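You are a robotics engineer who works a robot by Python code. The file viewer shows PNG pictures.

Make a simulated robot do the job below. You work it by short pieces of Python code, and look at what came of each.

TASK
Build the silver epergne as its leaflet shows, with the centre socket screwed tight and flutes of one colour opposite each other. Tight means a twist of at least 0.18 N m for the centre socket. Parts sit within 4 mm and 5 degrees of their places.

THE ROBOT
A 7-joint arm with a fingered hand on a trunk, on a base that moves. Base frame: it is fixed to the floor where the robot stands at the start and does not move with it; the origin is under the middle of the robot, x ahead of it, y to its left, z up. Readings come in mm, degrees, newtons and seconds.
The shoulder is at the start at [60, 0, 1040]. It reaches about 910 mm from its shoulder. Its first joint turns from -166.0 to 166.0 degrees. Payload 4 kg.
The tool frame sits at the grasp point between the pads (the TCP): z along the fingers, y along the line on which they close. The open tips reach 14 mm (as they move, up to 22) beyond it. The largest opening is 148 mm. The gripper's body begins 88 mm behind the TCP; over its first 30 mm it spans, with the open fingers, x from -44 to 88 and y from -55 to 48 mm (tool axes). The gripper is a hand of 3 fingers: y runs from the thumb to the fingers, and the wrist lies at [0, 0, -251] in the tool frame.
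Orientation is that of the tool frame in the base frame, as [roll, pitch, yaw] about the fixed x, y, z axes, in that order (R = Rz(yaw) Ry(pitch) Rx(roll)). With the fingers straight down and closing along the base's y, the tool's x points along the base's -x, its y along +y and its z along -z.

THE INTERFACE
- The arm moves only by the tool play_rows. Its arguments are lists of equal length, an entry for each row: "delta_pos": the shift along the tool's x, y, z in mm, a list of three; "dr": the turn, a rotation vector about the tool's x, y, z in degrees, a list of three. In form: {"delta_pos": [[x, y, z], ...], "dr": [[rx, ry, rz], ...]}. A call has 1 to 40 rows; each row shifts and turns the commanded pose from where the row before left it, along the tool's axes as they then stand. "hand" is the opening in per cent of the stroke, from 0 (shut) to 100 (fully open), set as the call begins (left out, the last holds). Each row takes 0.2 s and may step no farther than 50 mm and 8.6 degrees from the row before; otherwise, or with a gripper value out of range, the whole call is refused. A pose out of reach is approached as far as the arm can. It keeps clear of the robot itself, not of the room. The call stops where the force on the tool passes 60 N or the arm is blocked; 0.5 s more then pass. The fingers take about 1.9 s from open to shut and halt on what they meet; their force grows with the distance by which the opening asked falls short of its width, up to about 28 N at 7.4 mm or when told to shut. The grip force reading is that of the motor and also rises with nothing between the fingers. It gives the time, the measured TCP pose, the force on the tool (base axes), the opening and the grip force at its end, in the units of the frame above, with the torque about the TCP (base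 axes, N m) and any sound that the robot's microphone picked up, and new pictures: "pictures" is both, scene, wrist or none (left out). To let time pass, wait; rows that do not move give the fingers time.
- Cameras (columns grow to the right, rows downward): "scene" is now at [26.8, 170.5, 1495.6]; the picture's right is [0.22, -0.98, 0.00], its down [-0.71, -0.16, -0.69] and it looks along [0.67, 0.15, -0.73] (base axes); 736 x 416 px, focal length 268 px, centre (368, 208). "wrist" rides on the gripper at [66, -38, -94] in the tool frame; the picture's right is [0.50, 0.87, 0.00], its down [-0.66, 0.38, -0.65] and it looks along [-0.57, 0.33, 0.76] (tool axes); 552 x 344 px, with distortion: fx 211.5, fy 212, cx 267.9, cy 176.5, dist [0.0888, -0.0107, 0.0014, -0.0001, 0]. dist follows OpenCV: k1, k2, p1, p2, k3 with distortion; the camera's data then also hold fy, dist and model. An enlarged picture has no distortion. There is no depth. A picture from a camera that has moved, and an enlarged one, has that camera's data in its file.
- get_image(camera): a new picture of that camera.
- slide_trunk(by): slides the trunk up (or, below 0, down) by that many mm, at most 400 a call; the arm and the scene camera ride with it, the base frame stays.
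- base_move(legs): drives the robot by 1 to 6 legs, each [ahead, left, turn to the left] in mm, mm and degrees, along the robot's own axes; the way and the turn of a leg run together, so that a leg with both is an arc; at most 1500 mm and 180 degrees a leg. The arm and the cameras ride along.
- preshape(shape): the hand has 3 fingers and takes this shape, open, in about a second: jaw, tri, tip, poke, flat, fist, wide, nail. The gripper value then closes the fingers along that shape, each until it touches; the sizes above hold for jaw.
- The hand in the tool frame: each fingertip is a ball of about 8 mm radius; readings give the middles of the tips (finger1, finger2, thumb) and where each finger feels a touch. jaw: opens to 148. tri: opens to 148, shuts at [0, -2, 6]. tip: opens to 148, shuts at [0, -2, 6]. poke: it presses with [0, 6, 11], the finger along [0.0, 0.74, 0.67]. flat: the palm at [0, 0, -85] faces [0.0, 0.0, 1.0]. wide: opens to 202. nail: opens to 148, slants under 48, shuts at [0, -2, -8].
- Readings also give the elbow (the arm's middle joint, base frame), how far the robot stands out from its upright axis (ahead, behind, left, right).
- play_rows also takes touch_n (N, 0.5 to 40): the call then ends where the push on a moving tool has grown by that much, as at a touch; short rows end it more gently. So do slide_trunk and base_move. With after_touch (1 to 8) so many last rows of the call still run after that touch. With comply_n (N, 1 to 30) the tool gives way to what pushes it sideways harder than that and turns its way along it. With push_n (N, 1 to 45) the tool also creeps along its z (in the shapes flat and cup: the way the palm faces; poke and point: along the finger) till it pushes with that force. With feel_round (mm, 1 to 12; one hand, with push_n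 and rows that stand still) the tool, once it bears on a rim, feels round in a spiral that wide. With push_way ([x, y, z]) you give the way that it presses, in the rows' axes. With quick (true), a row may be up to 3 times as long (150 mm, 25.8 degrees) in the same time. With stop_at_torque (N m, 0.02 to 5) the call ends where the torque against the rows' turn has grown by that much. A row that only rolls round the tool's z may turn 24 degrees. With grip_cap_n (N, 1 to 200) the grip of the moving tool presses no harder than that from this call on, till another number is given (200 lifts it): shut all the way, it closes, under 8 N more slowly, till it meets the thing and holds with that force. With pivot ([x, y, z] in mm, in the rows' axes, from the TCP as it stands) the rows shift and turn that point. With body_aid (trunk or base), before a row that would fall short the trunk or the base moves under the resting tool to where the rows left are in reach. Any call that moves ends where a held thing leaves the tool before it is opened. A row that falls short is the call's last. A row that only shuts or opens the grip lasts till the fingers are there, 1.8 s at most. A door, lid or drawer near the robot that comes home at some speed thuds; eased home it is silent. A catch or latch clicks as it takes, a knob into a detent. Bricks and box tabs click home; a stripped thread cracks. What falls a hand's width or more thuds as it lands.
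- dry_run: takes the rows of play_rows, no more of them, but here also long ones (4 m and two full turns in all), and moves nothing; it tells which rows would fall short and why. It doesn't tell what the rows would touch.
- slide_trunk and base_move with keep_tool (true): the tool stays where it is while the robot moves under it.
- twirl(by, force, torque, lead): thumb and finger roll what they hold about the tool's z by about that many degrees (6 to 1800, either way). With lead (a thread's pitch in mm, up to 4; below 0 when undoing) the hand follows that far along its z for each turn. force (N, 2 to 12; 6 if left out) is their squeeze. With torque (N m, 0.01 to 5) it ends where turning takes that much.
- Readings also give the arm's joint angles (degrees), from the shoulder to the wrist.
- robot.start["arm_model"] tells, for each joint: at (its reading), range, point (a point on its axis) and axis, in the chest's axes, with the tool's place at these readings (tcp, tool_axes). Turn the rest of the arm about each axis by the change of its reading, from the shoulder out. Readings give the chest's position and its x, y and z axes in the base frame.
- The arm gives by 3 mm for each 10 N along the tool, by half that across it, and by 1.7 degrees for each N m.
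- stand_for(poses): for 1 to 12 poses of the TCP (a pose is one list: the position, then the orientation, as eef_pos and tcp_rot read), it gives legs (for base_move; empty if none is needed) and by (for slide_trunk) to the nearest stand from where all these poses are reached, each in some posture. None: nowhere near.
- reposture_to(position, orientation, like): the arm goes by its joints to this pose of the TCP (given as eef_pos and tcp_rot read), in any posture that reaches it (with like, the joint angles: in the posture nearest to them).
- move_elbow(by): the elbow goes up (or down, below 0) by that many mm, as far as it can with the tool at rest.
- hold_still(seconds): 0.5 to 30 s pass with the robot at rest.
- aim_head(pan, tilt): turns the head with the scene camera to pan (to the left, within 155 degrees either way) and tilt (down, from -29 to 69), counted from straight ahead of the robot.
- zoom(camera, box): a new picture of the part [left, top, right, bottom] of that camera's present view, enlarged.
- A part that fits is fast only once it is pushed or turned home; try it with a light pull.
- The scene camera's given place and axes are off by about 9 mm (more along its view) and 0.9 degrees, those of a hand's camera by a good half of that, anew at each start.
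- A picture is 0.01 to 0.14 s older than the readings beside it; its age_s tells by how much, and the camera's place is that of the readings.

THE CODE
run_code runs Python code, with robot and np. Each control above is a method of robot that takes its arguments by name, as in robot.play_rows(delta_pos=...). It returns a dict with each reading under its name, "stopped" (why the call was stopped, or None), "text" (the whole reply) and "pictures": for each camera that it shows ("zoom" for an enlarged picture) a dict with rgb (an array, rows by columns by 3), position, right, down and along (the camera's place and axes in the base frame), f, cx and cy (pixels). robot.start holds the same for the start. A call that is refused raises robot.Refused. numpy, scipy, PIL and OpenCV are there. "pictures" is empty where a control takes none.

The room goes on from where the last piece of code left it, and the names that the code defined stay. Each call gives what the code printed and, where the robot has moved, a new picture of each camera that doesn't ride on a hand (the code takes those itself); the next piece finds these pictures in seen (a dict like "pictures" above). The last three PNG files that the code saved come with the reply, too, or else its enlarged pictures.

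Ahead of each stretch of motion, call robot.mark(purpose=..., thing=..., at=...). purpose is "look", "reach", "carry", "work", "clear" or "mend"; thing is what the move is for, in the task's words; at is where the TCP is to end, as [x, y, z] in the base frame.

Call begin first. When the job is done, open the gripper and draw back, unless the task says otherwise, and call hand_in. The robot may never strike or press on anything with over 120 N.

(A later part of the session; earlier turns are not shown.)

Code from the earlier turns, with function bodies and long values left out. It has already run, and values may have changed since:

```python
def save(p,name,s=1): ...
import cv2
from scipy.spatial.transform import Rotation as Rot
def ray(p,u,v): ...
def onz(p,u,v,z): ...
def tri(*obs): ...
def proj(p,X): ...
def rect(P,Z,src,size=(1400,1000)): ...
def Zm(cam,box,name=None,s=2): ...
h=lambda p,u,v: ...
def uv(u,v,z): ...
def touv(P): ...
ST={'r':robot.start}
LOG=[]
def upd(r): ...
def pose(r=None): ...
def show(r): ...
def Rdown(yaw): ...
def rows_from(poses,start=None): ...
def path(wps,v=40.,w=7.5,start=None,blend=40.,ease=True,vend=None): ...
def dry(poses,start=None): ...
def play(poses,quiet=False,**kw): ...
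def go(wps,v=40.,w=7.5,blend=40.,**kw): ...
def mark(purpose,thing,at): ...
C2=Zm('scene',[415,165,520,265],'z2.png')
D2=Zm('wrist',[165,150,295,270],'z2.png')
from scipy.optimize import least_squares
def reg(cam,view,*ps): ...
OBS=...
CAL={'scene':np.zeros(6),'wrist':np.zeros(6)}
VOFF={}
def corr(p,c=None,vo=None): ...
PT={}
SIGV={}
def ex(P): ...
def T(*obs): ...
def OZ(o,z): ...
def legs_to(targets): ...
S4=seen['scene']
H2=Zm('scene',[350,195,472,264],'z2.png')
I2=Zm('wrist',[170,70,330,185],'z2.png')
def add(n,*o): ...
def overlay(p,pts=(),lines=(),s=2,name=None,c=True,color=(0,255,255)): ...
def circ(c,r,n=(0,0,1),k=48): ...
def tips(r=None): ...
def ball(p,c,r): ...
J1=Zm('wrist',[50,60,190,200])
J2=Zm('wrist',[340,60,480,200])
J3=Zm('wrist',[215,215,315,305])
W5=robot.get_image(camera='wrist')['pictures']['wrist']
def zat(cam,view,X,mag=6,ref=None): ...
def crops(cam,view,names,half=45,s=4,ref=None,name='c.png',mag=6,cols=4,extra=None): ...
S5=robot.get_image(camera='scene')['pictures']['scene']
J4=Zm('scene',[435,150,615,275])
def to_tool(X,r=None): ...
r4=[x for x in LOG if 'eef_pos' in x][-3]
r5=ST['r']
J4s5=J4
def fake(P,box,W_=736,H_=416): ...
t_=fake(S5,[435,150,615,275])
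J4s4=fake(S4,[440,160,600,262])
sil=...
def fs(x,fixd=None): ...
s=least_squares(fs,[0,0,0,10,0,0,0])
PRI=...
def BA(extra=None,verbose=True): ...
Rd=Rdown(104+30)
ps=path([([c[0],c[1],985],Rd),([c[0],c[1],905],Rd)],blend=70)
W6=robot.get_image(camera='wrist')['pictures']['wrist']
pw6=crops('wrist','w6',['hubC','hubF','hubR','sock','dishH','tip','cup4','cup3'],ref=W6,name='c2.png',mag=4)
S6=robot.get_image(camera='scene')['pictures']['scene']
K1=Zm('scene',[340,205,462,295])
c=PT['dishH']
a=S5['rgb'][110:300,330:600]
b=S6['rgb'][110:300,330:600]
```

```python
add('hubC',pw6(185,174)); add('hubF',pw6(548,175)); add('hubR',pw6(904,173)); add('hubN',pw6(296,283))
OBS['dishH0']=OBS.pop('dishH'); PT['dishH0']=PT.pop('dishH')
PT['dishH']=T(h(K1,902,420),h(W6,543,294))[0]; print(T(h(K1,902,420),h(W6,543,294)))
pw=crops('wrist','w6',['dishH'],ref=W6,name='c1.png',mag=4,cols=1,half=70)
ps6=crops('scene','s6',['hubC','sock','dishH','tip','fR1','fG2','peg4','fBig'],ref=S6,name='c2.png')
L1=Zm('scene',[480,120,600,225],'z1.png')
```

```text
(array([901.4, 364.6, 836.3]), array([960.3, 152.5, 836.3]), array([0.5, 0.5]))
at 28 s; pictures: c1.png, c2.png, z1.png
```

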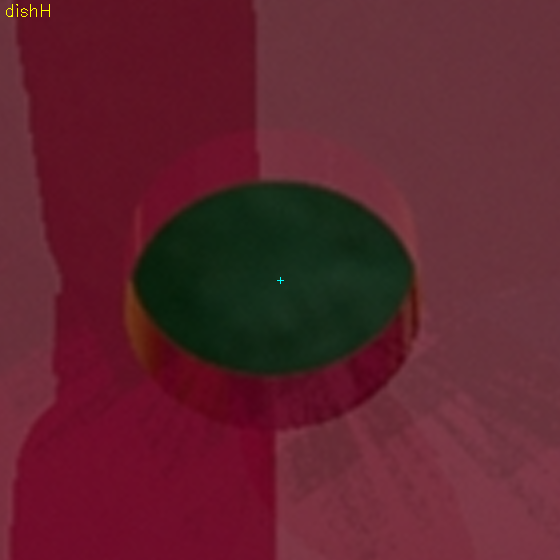

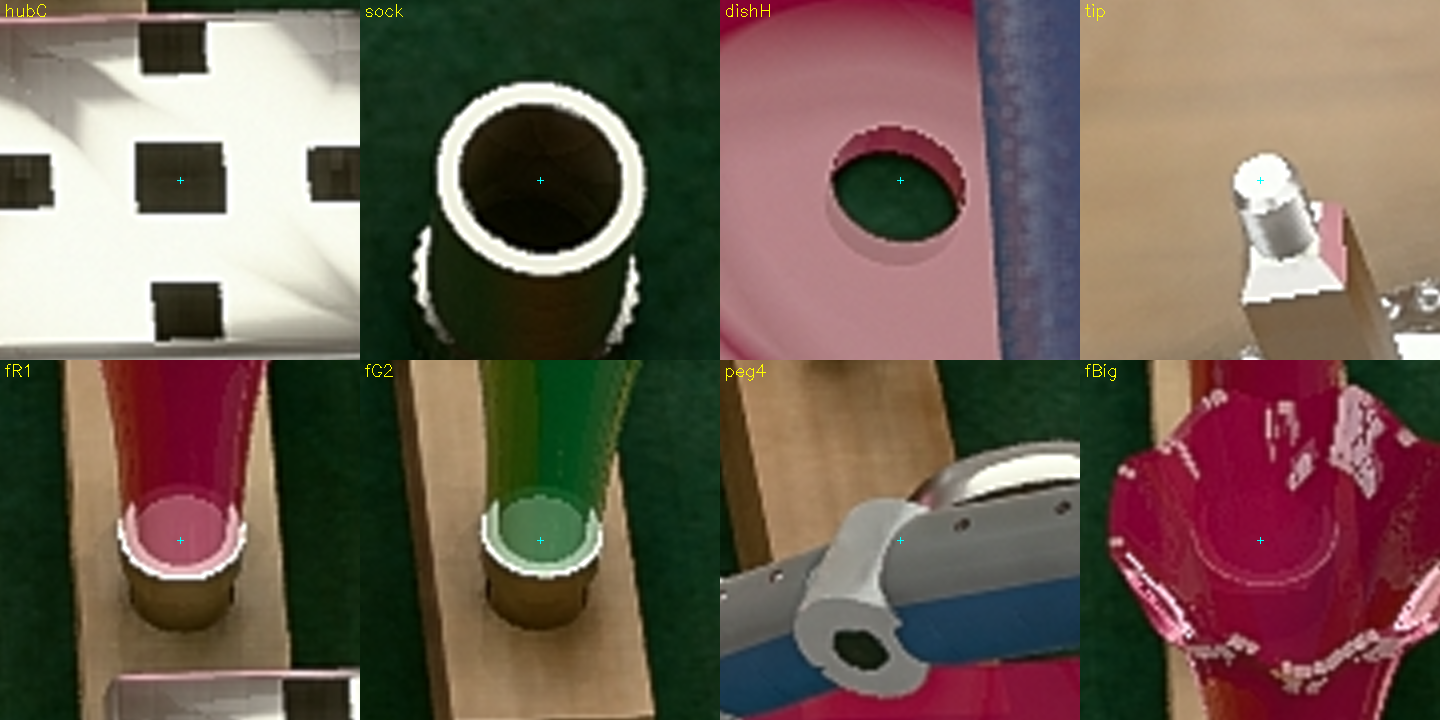

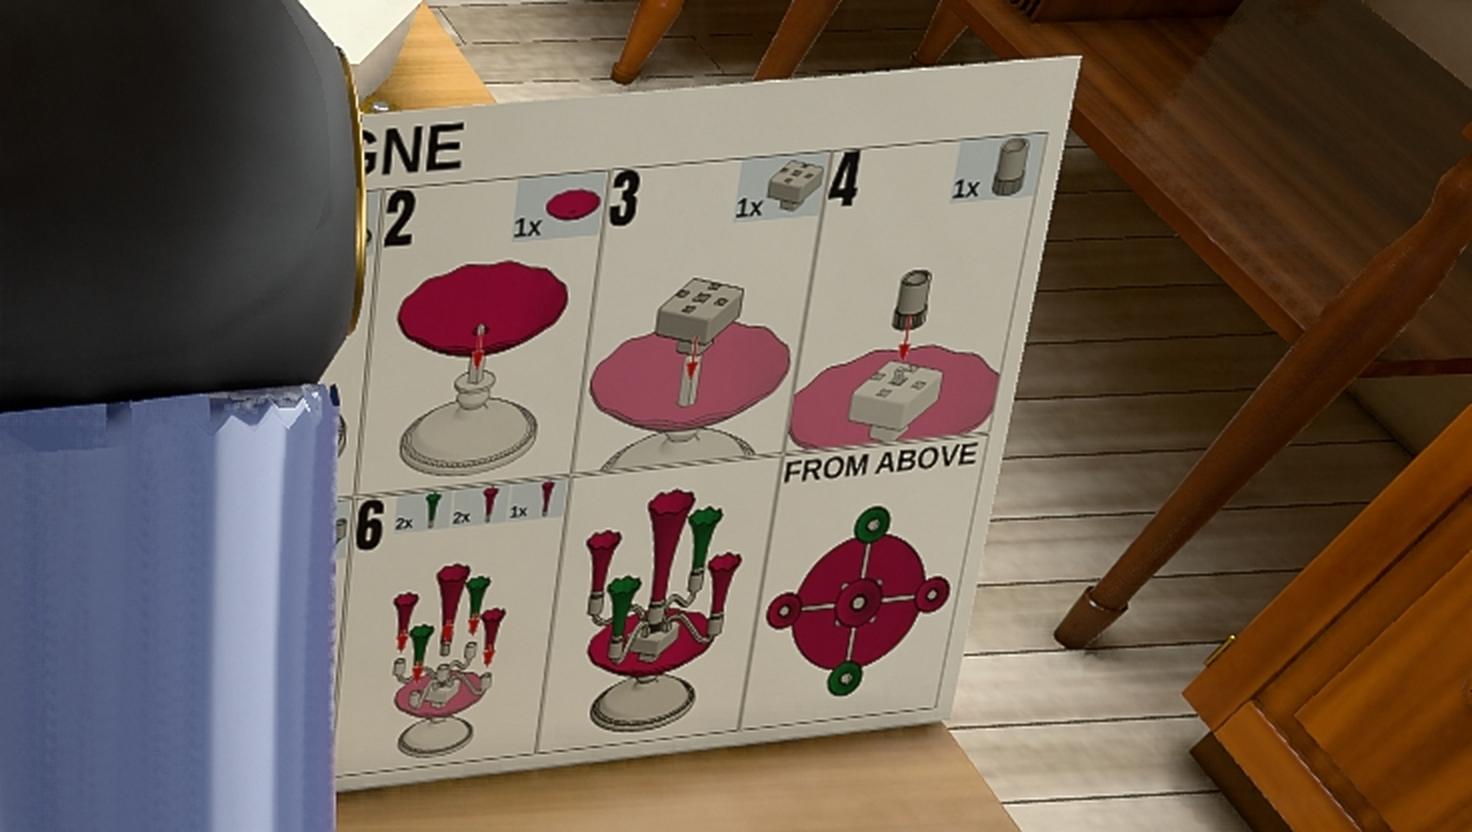

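```python
OBS['dishH']=[pw(275,305,1.5),ps6(898,184)]
add('hubC',ps6(181,178)); add('sock',ps6(540,178)); add('tip',ps6(1262,178))
BA(ex,['dishH','tip','hubC','dishH0','w6','s6','w5'])
M1=Zm('wrist',[140,20,405,245]); reg('wrist','w6',M1)
def redmask(im):
    a=im.astype(float); return ((a[...,0]>a[...,1]*1.25+6)&(a[...,2]>a[...,1]*0.98)).astype(np.uint8)
def outline(P,c):
    m=redmask(P['rgb']); m=cv2.morphologyEx(m,cv2.MORPH_OPEN,np.ones((3,3)))
    cs,_=cv2.findContours(m,cv2.RETR_EXTERNAL,cv2.CHAIN_APPROX_NONE); u=proj(corr(P),c)[0]
    cs=[k for k in cs if cv2.pointPolygonTest(k,(float(u[0]),float(u[1])),False)>=0]; return cs[0][:,0].astype(float)+.0
import matplotlib; matplotlib.use('Agg')
```

```text
hubC [744.3 394.7 874.7] uv [814.  217.2 874.7] sd [0.7 0.6 1.5] res [0.3 0.4 0.2 0.3 0.3 0.2 0.2 0.1 0.  0.1 0.3]
tip [514.5 261.3 957.6] uv [560.1 138.9 957.6] sd [0.9 0.8 1.5] res [0.1 0.3 0.1 0.2 0.  0.1 0.1 0. ]
dishH0 [927.6 364.8 831.4] uv [985.8 146.8 831.4] sd [0.7 0.8 1.7] res [0.5 0.3 0.6 0.3 0.1 0.2 0.1 0. ]
dishH [900.7 364.7 835.3] uv [959.7 152.7 835.3] sd [0.8 0.8 1.9] res [0.7 0.7]
cost 128 218 cal [5.1, -1.75, 13.6, 0.56, -0.04, -0.88] [3.22, -1.85, -11.46, -0.16, 0.15, -0.02] sdw [0.84, 1.08, 1.29, 0.07, 0.1, 0.12]
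{'s6': [-0.0, 0.01, -0.01, 0.01, -0.01, 0.04], 'w5': [-0.11, -0.0, 0.07, 0.02, 0.02, 0.01], 'w6': [0.2, -0.01, 0.13, -0.01, 0.03, -0.04]}
Traceback (most recent call last):
  File "code32", line 12, in <module>
    import matplotlib; matplotlib.use('Agg')
    ^^^^^^^^^^^^^^^^^
ModuleNotFoundError: No module named 'matplotlib'
at 28 s; pictures: 122_zoom.png
```

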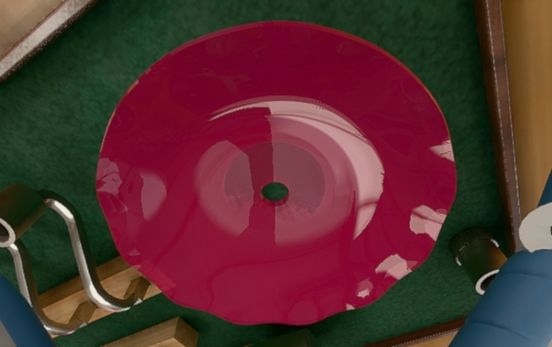

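```python
def polar(P,c,z,name=None):
    o=outline(P,c+[0,0,25]) if False else None
def outl(P,seed):
    m=redmask(P['rgb']); m=cv2.morphologyEx(m,cv2.MORPH_OPEN,np.ones((3,3)))
    cs,_=cv2.findContours(m,cv2.RETR_EXTERNAL,cv2.CHAIN_APPROX_NONE); k=max(cs,key=cv2.contourArea); return k[:,0].astype(float)
def rays(P,uvs):
    q=corr(P); return q['position'],np.array([ray(q,u,v)[1] for u,v in uvs])
def fitrim(Ps,c0,tilt=True,filt=None):
    Rs=[]
    for P in Ps:
        o=outl(P,None)[::4]+0.0
        o=o[(o[:,0]>3)&(o[:,1]>3)&(o[:,0]<P['rgb'].shape[1]-4)&(o[:,1]<P['rgb'].shape[0]-4)]
        if filt: o=filt(P,o)
        Rs.append(rays(P,o))
    def f(x):
        n=np.array([x[4],x[5],1.]) if tilt else np.array([0,0,1.]); n/=np.linalg.norm(n); out=[]
        for o,D in Rs:
            X=o+D*(((x[:3]-o)@n)/(D@n))[:,None]; out.append(np.linalg.norm(X-x[:3],axis=1)-x[3])
        return np.concatenate(out+[x[4:]*1e-3])
    s=least_squares(f,[*c0[:2],c0[2]+28,95,0,0],loss='cauchy',f_scale=1.5); return s
s=fitrim([C2,D2,H2,I2],PT['dishH0']); print('old',s.x[:4],np.degrees(s.x[4:]),np.median(abs(s.fun)))
s=fitrim([M1,K1],PT['dishH'],filt=lambda P,o:o[o[:,0]<440] if P is K1 else o); print('new',s.x[:4],np.degrees(s.x[4:]),np.median(abs(s.fun)))
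s2=fitrim([M1,K1],PT['dishH'],tilt=False,filt=lambda P,o:o[o[:,0]<440] if P is K1 else o); print('new level',s2.x[:4],np.median(abs(s2.fun)))
n=np.array([*s.x[4:],1]);overlay(M1,[PT['dishH']],[circ(s.x[:3],s.x[3],n)],name='z1.png'); overlay(K1,[PT['dishH']],[circ(s.x[:3],s.x[3],n)],name='z2.png')
```

```text
old [927.4 365.1 858.7  94. ] [ 0.1 -1.2] 1.0849603119973565
new [899.2 364.8 860.8  92.2] [ 1.2 -1.5] 0.6087728066627847
new level [899.  365.5 861.7  92.5] 0.6768467791561648
at 28 s; pictures: z1.png, z2.png
```

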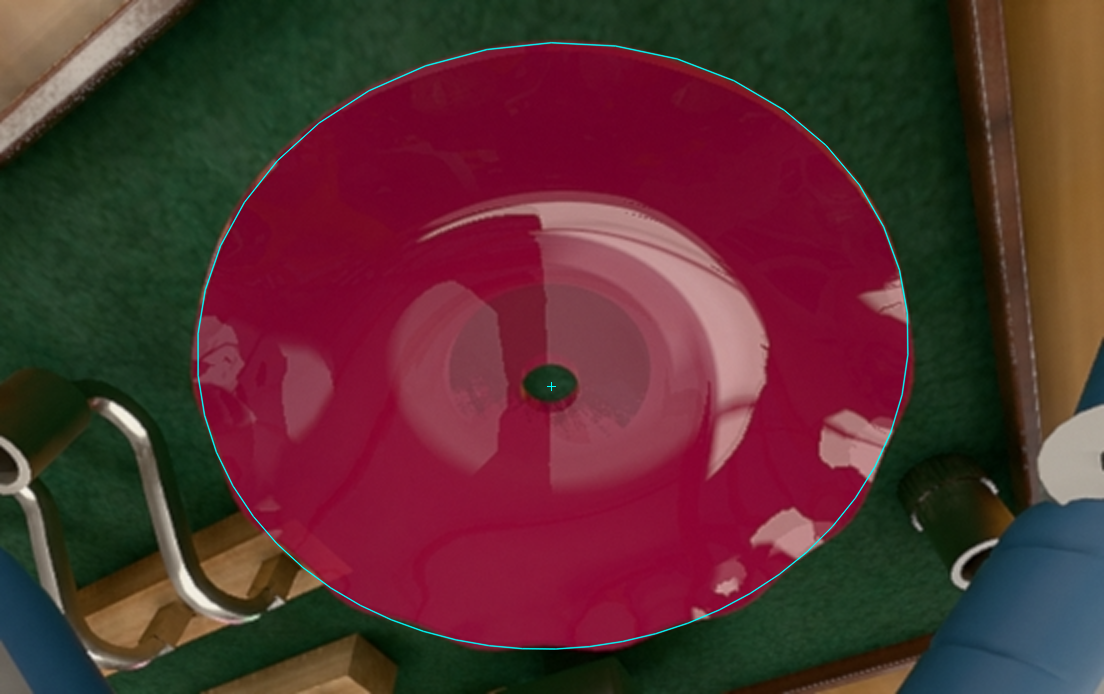

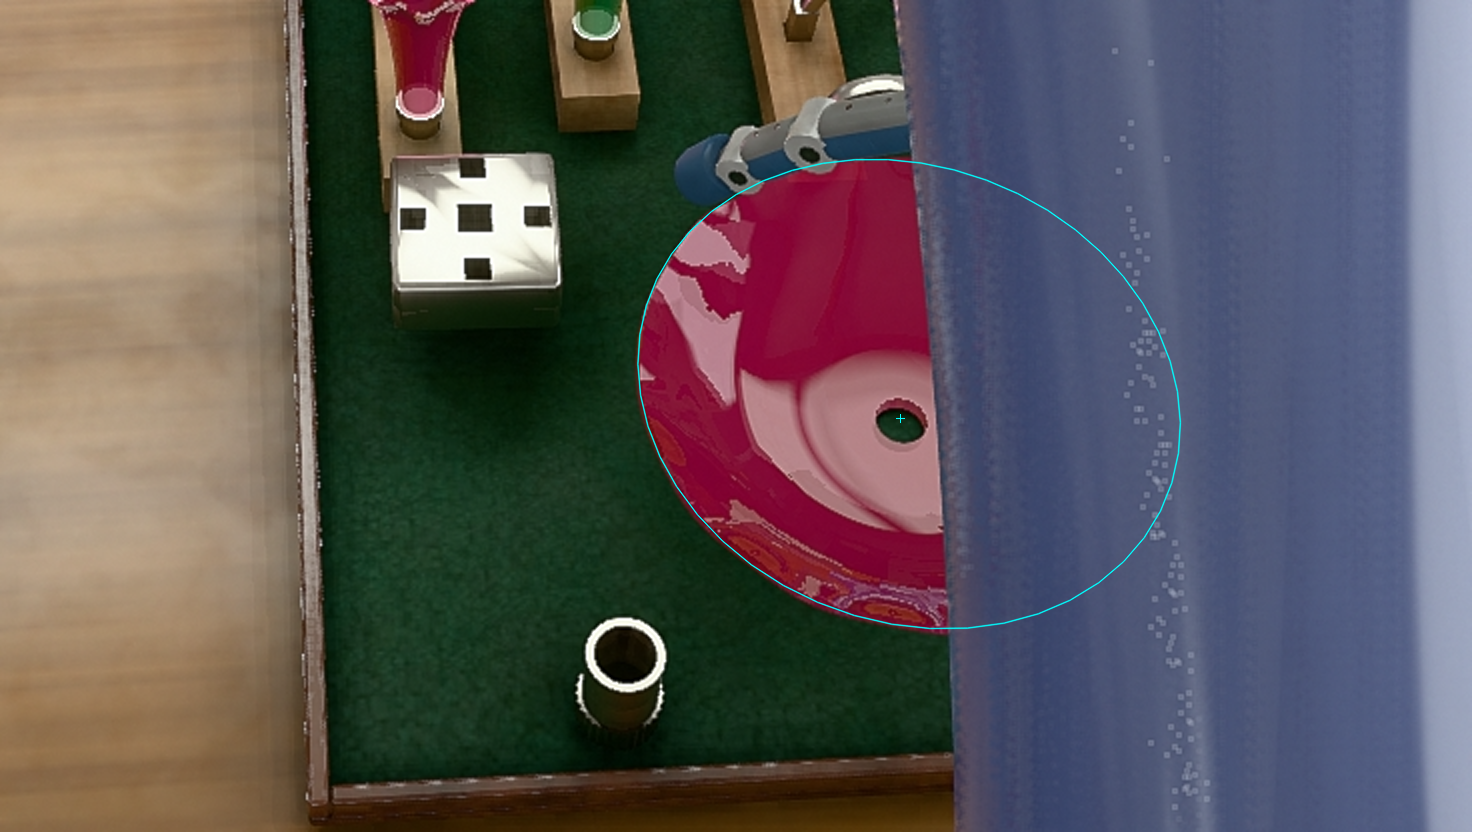

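```python
cd=np.array([899.6,365.2,855.5]); Rd=Rdown(104+22)
mark('reach','dish',cd)
r=go([(cd+[3,0,24],Rd),(cd,Rd)],v=18,w=5,blend=15)
r=upd(robot.play_rows(delta_pos=[[0,0,0]]*2,dr=[[0,0,0]]*2,hand=0,grip_cap_n=18)); show(r)
W7=robot.get_image(camera='wrist')['pictures']['wrist']; save(W7,'w.png',2); reg('wrist','w7',W7)
```

```text
t 29.6 stop None pos [899.3 364.7 855.9] uv [958.3 153.1 855.9] rot [-179.9, -0.1, -53.7] F [-0.3, 0.3, -0.5] M [0.04, -0.01, -0.02] gap 202.1 gf 0.0
    fingertips: [[95.8, 55.2, -12.4], [-96.0, 55.1, -11.4], [0.4, -108.8, -12.7]]
    joint angles: [-12.1, 43.0, -25.9, 112.4, 33.7, 32.1, -149.0]
    joints allow a turn about the tool's z of: [350.0, -100.0]
    stops so far: 1
t 31.1 stop None pos [900.2 364.6 858.4] uv [959.1 152.8 858.4] rot [-179.9, 0.0, -53.8] F [1.2, 0.1, 3.4] M [-0.01, 0.06, -0.09] gap 182.5 gf 18.2
    mean force: [0.02, 0.07, 1.08]
    fingertips: [[83.1, 49.2, -4.4], [-87.8, 50.1, -5.7], [0.0, -95.9, -4.0]]
    touch: [[78.7, 45.3, -5.2], [-83.2, 48.8, -5.1], [-1.2, -90.7, -5.2]]
    joint angles: [-12.1, 42.8, -26.0, 112.4, 33.7, 32.4, -148.9]
    joints allow a turn about the tool's z of: [350.0, -100.0]
    stops so far: 1
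at 31 s; pictures: scene, w.png
```

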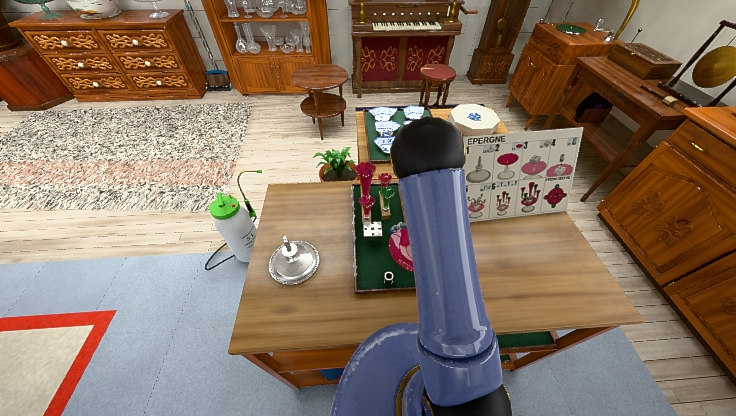

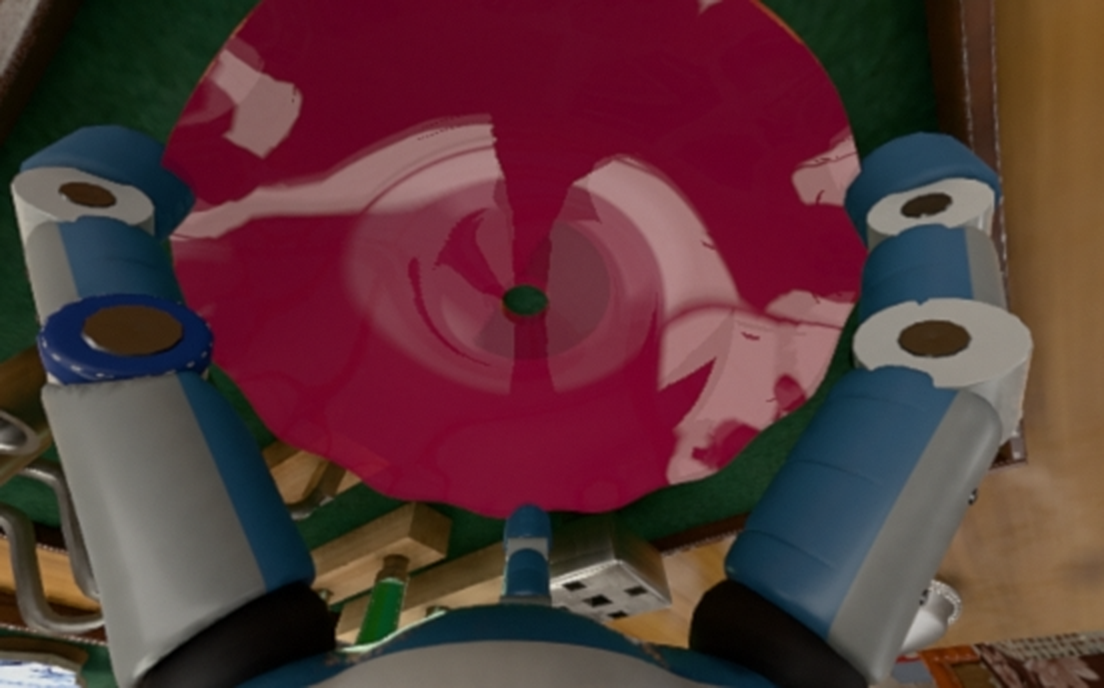

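```python
def wz(view,X,mag=4):
    P=robot.get_image(camera='wrist')['pictures']['wrist']; reg('wrist',view,P); return P,zat('wrist',view,X,mag,P)
Xh=np.array([900,365,833.]); _,Ha=wz('w7',Xh,6); r7=ST['r']
tipP=PT['tip']
mark('carry','dish',[tipP[0],tipP[1],912])
r=upd(robot.play_rows(delta_pos=[[0,0,-4],[0,0,-5],[0,0,-5],[0,0,0],[0,0,0],[0,0,0]],dr=[[0,0,0]]*6)); show(r)
W8,Hb=wz('w8',Xh+[0,0,12],6); save(W8,'w.png',2)
save(np.concatenate([Ha['rgb'],Hb['rgb']],1),'z1.png',1.3); print(Ha['cx'],Ha['cy'],Hb['cx'],Hb['cy'],Ha['f'])
```

```text
t 32.9 stop stopped in row 6: the held thing left the tool; the commanded pose is now the measured one pos [899.  364.6 870.9] uv [958.  153.  870.9] rot [-180.0, 0.3, -53.7] F [-1.0, -1.7, 2.8] M [0.13, 0.15, 0.06] gap 39.1 gf 14.9
    mean force: [2.96, -4.05, -0.11]
    fingertips: [[13.3, 4.2, 0.0], [-15.5, 9.6, -1.1], [0.1, -15.8, -1.3]]
    touch: [[10.7, 6.0, -3.5], [-14.2, 3.0, 7.0], [-4.7, -14.8, -8.3]]
    joint angles: [-12.6, 40.8, -26.8, 112.9, 32.5, 33.6, -148.3]
    joints allow a turn about the tool's z of: [350.0, -100.0]
    stops so far: 1
    stopped in row 6: the held thing left the tool; the commanded pose is now the measured one
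314.5 313.5 317.0 330.4 1275.4
at 33 s; pictures: scene, w.png, z1.png
```

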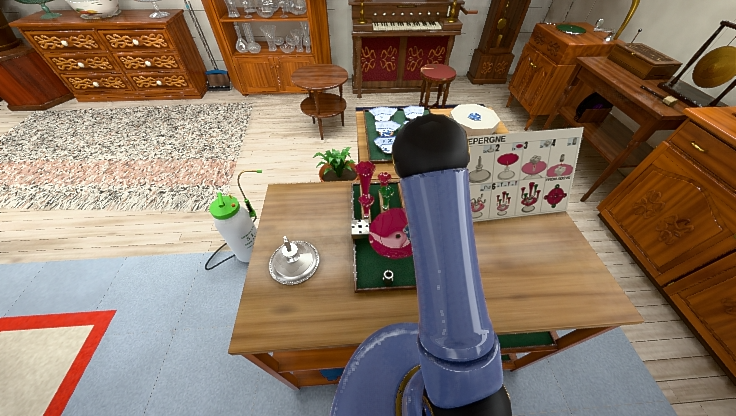

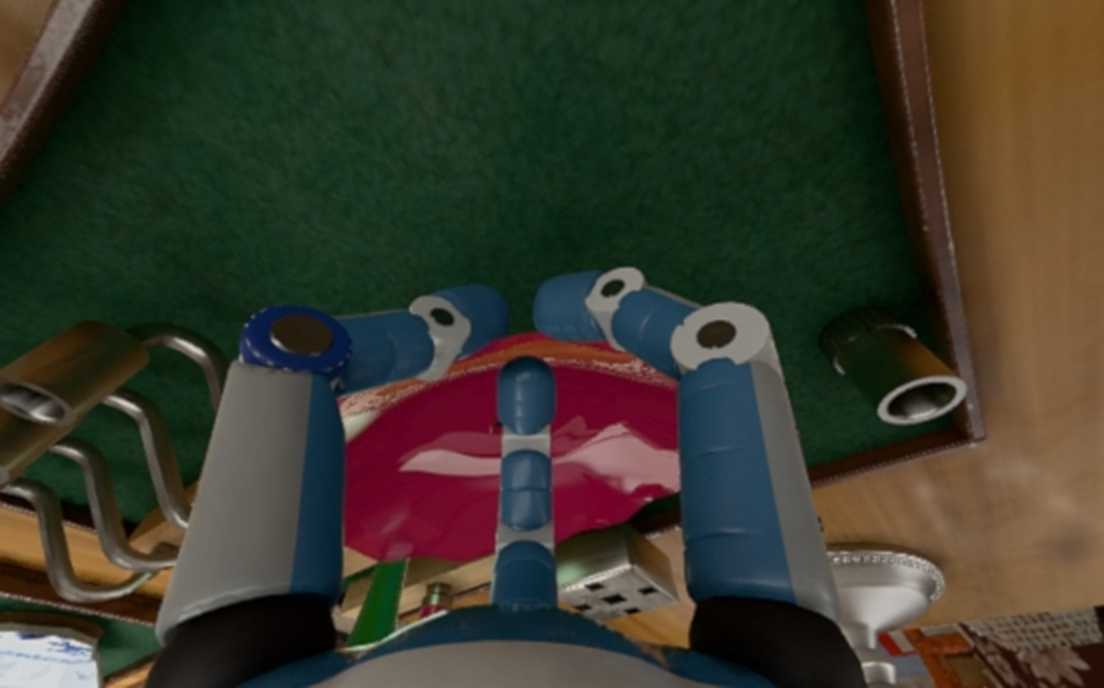

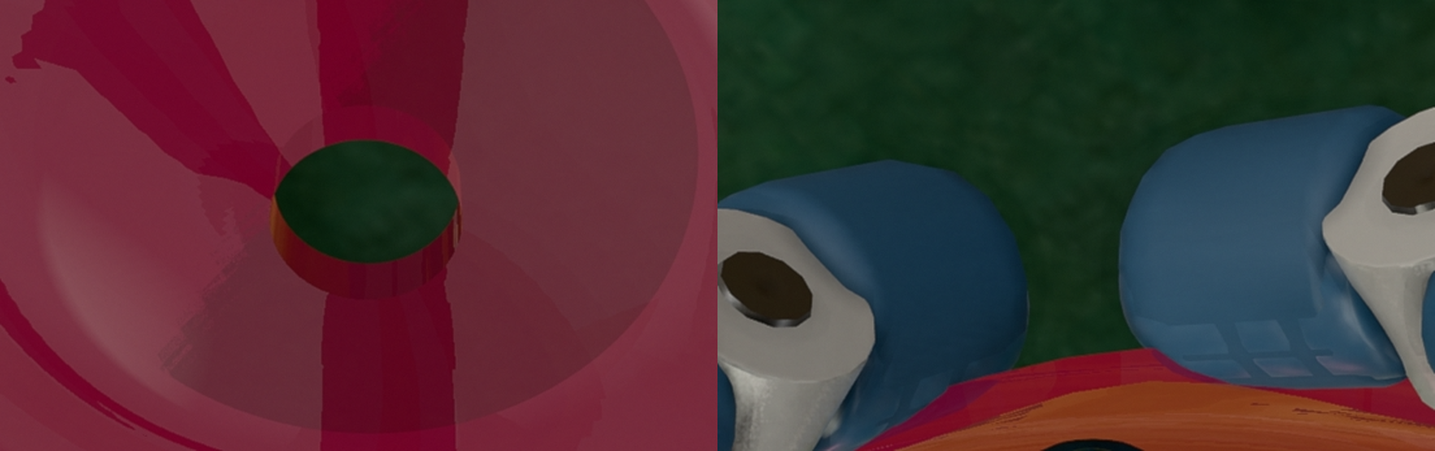

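```python
S8=robot.get_image(camera='scene')['pictures']['scene']; reg('scene','s8',S8)
N1=Zm('scene',[325,195,447,270],'z1.png'); N2=Zm('scene',[325,155,447,230],'z2.png'); reg('scene','s8',N1,N2)
N3=Zm('wrist',[140,130,380,320],'z3.png'); reg('wrist','w8',N3)
print(robot.get_image(camera='wrist')['text'])
```

```text
taken
at 33 s; pictures: z1.png, z2.png, z3.png
```

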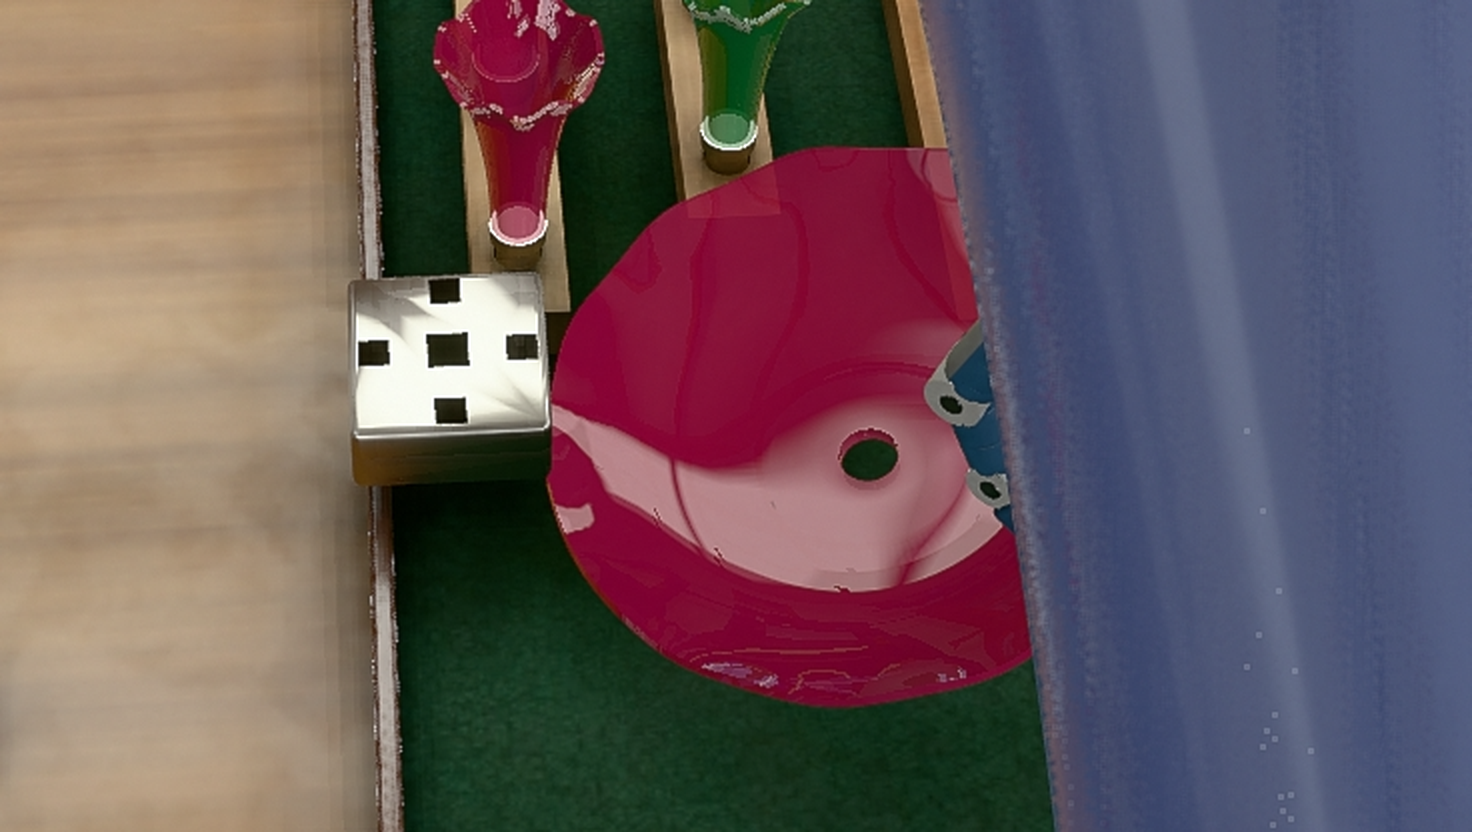

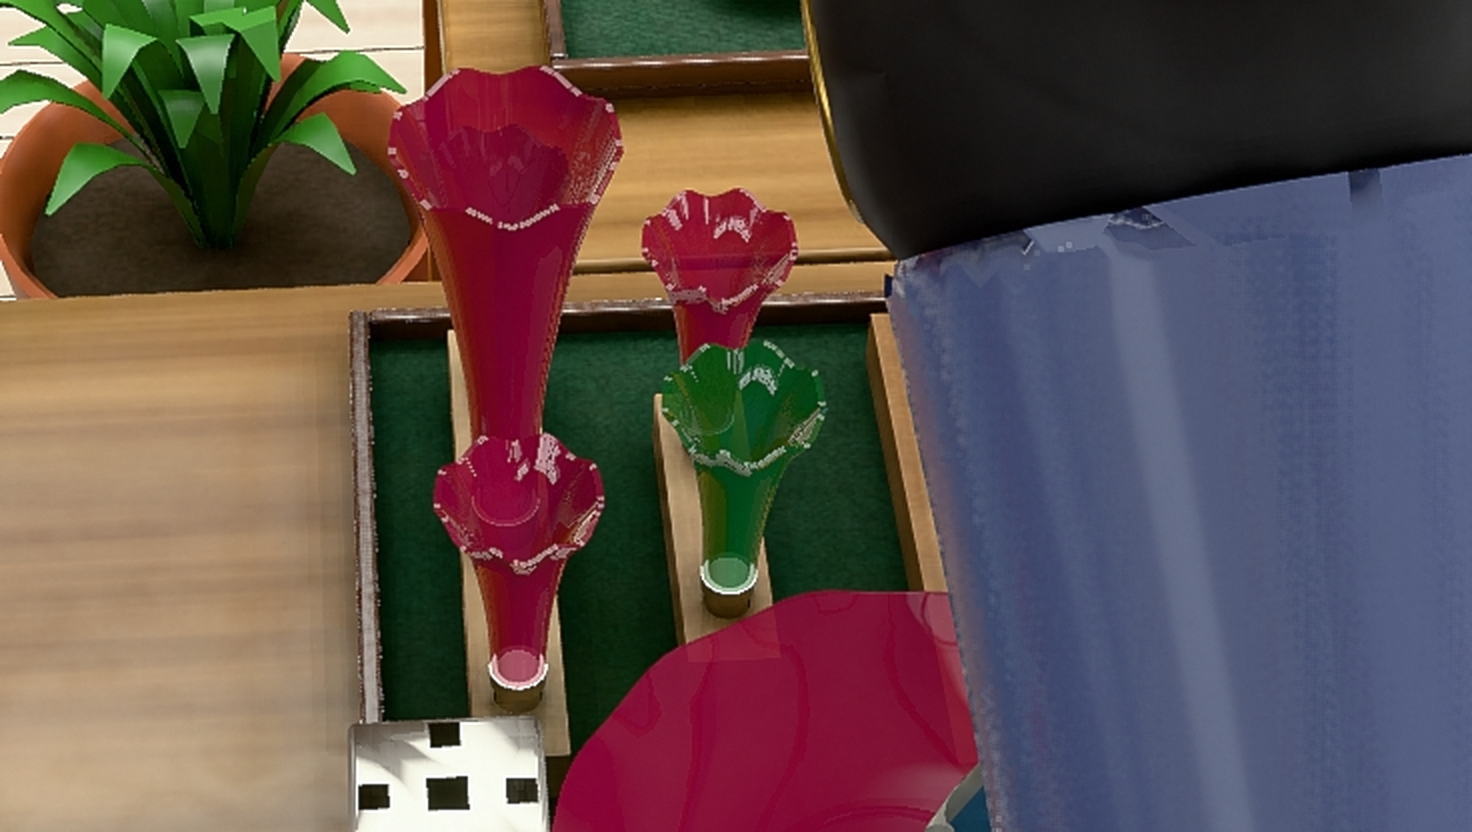

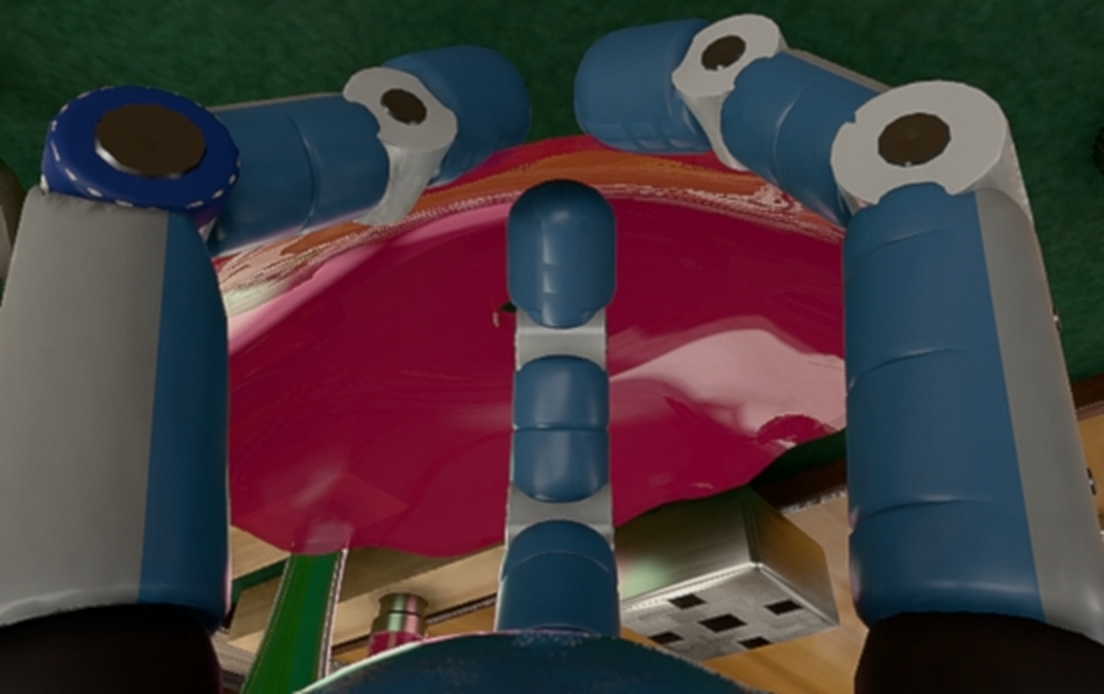

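```python
rimN=[(548,480),(556,385),(590,295),(655,222),(720,185),(800,152),(870,148),(945,150),(560,530),(600,610),(660,660),(740,692),(830,708),(920,697),(1025,662)]
rimW=[(235,527),(290,553),(370,548),(430,556),(500,547),(640,510),(700,496),(750,480),(790,447),(845,425),(575,135),(500,152),(700,155),(230,260),(330,225)]
Rs=[rays(N1,np.array(rimN)/2),rays(N3,np.array(rimW)/2)]; hr=ray(corr(N1),869/2,454/2)
def f(x):
    n=np.array([x[3],x[4],1.]); n/=np.linalg.norm(n); out=[]
    for o,D in Rs:
        X=o+D*(((x[:3]-o)@n)/(D@n))[:,None]; out.append(np.linalg.norm(X-x[:3],axis=1)-94)
    out.append(np.cross(x[:3]-n*27.3-hr[0],hr[1])*2)
    return np.concatenate(out)
s=least_squares(f,[820,390,862,0,0],loss='soft_l1'); n=np.array([*s.x[3:],1]);n/=np.linalg.norm(n)
print('rim centre',s.x[:3],touv(s.x[:3]),'normal uv',np.degrees(touv(n)[:2]),np.round(s.fun,1))
print('hole',touv(s.x[:3]-27.3*n)); print('tips',[touv(t) for t in tips()])
for nm,(a,b) in dict(C=((448,350),(717,622)),F=((522,347),(688,601)),R=((451,410),(781,607))).items(): print(nm,T(h(N1,*a),h(N3,*b)))
q=corr(W8)
for u,v in [(613,287),(715,334)]:
    o,d=ray(q,u/2,v/2); o=to_tool(o); d=pose()[1].inv().apply(d)
    er=np.array([.866,.5,0]);en=np.array([.5,-.866,0]); t=(9.5-o@en)/(d@en); X=o+t*d; print('r',X@er,'z',X[2])
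```

```text
rim centre [823.2 401.4 866.5] [892.4 206.  866.5] normal uv [-12.7  -4.4] [-0.3 -1.5  0.4  1.2 -0.1  1.7 -0.2  1.   0.1  2.2  1.8  0.2  0.3 -0.8  0.3 -5.4  2.1 -6.5  1.3 -0.6 -6.5  0.2  4.9 -4.1  4.3  3.8  2.2 -1.1 -0.3
 -3.2  0.9 -0.5 -0.3]
hole [898.5 208.1 840. ]
tips [array([959.4, 139.1, 870.8]), array([943. , 163.5, 872.1]), array([972.5, 159.2, 872.2])]
C (array([701.7, 396.9, 873.5]), array([773. , 228.9, 873.5]), array([0.3, 0.3]))
F (array([723.2, 400.3, 874.5]), array([794.7, 227.4, 874.5]), array([0.4, 0.4]))
R (array([706.8, 374.8, 874.2]), array([773. , 206.2, 874.2]), array([0.1, 0.1]))
r 34.403996253363076 z -4.112585000737852
r 51.55934764441342 z -35.13731913698935
at 33 s; pictures: none, as the robot has not moved
```

```python
p,R=pose()
mark('mend','dish',uv(980,84,855))
r=go([(uv(970,125,869),None),(uv(980,84,856),None)],v=8,blend=15,touch_n=9)
W9=robot.get_image(camera='wrist')['pictures']['wrist']; save(W9,'w.png',2); reg('wrist','w9',W9)
N1=Zm('scene',[335,205,457,295],'z1.png'); reg('scene','s9',N1)
```

```text
t 37.1 stop stopped in row 12: the held thing left the tool; the commanded pose is now the measured one pos [938.3 301.8 856.7] uv [982.1  83.  856.7] rot [179.8, 0.3, -53.9] F [0.2, -0.7, 2.0] M [-0.02, 0.04, 0.0] gap 20.5 gf 17.5
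    fingertips: [[5.0, 1.7, -1.8], [-7.0, 3.0, -1.5], [0.3, -7.5, 1.5]]
    joint angles: [-2.2, 35.5, -18.5, 126.4, 30.0, 22.1, -153.0]
    joints allow a turn about the tool's z of: [360.0, -110.0]
    stops so far: 1
    stopped in row 12: the held thing left the tool; the commanded pose is now the measured one
at 37 s; pictures: scene, w.png, z1.png
```

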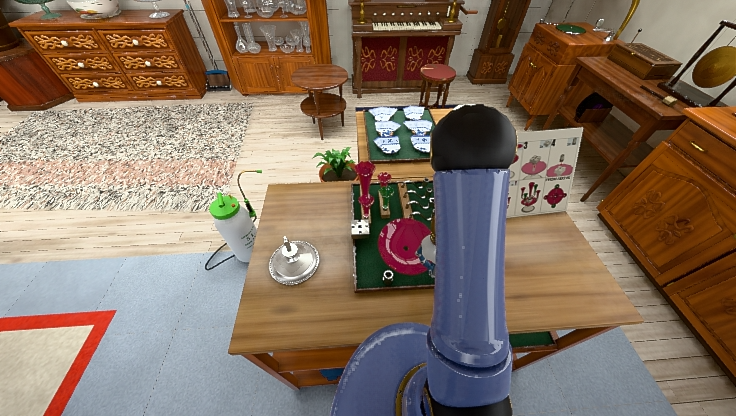

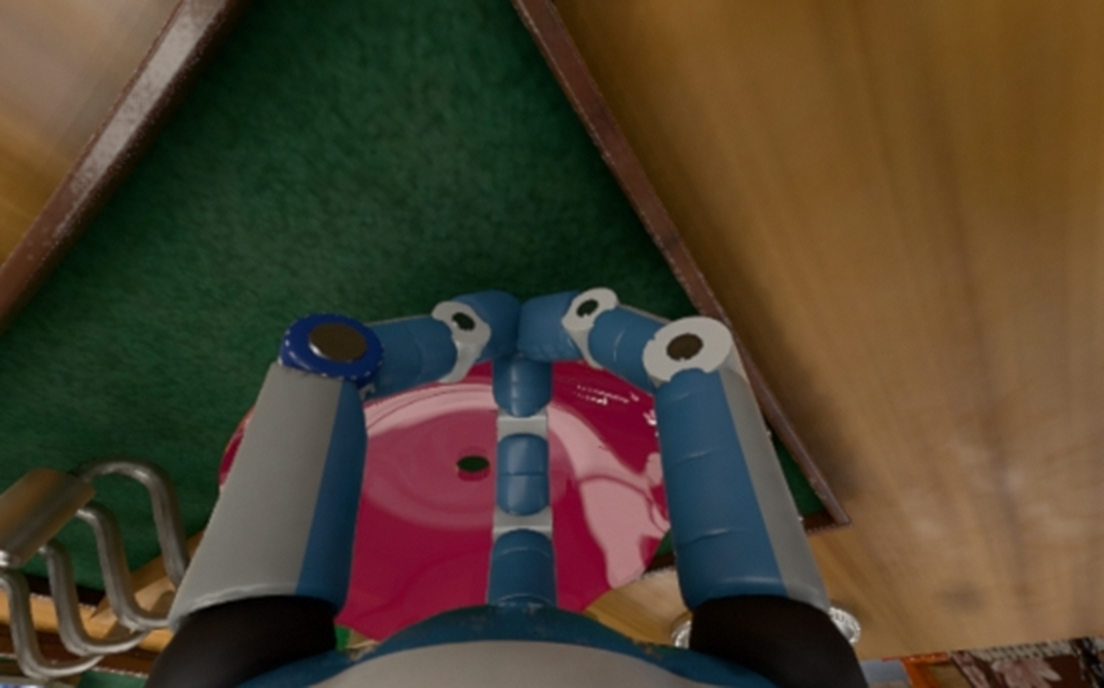

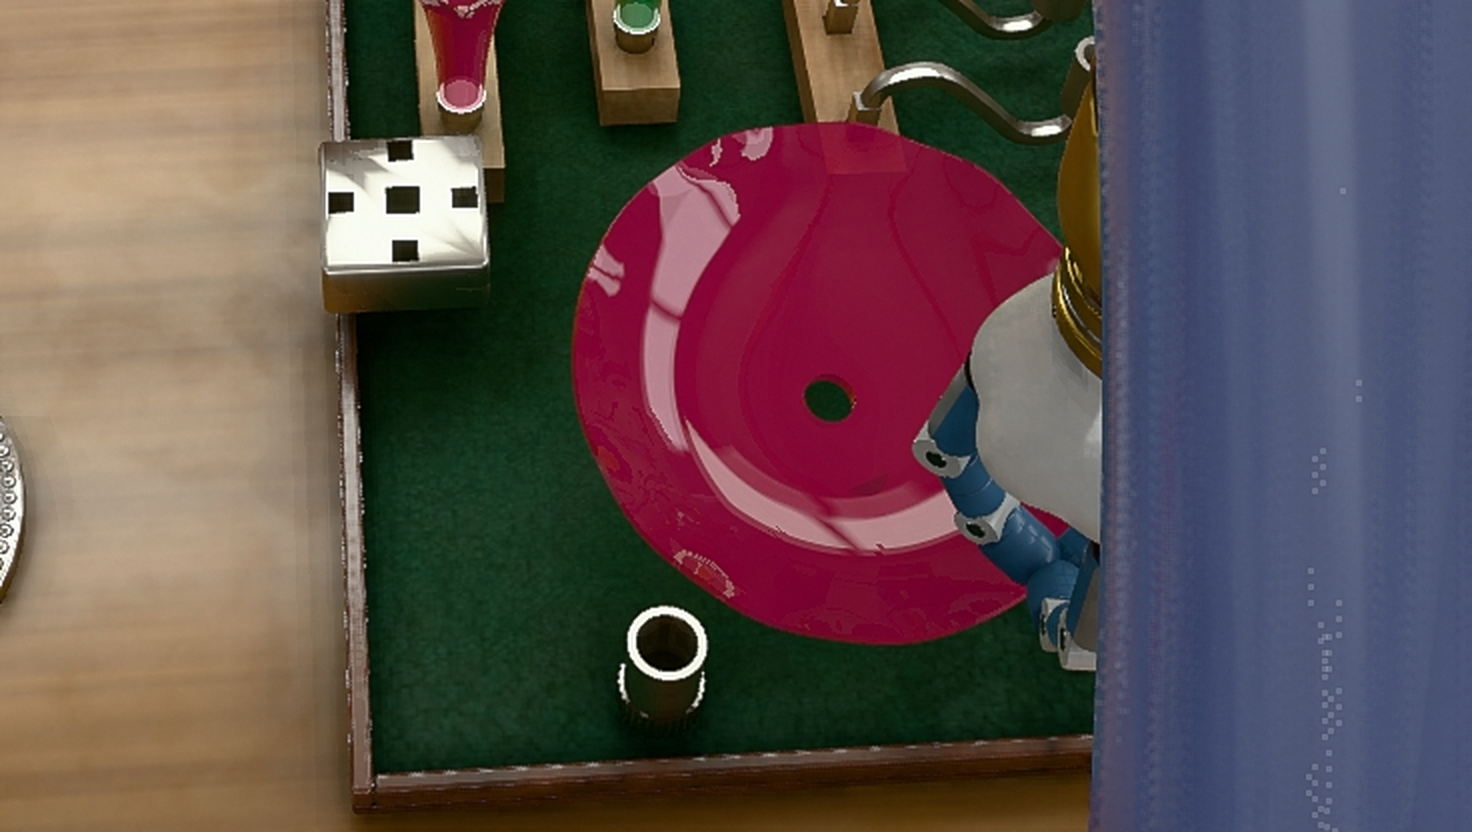

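```python
p,R=pose()
mark('mend','dish',uv(1000,70,915))
ps=[(p+[0,0,z],R) for z in (3,7,11,15,19,23,28)]+[(uv(987,79,895),R),(uv(995,73,908),R),(uv(1000,70,915),R)]
r=play(ps)
W10=robot.get_image(camera='wrist')['pictures']['wrist']; save(W10,'w.png',2); reg('wrist','w10',W10)
N1=Zm('scene',[335,205,457,295],'z1.png'); reg('scene','s10',N1)
```

```text
t 38.2 stop stopped in row 4: the held thing left the tool; the commanded pose is now the measured one pos [937.5 299.7 862.6] uv [980.9  81.1 862.6] rot [179.8, 0.3, -53.9] F [-1.3, 0.9, 1.2] M [0.01, 0.07, -0.03] gap 1.8 gf 7.1
    fingertips: [[15.9, 9.3, 5.7], [-9.0, 4.3, 6.3], [-0.3, -5.4, 5.6]]
    joint angles: [-2.7, 34.4, -19.2, 126.7, 29.2, 22.9, -152.3]
    joints allow a turn about the tool's z of: [360.0, -110.0]
    stops so far: 1
    stopped in row 4: the held thing left the tool; the commanded pose is now the measured one
at 38 s; pictures: scene, w.png, z1.png
```

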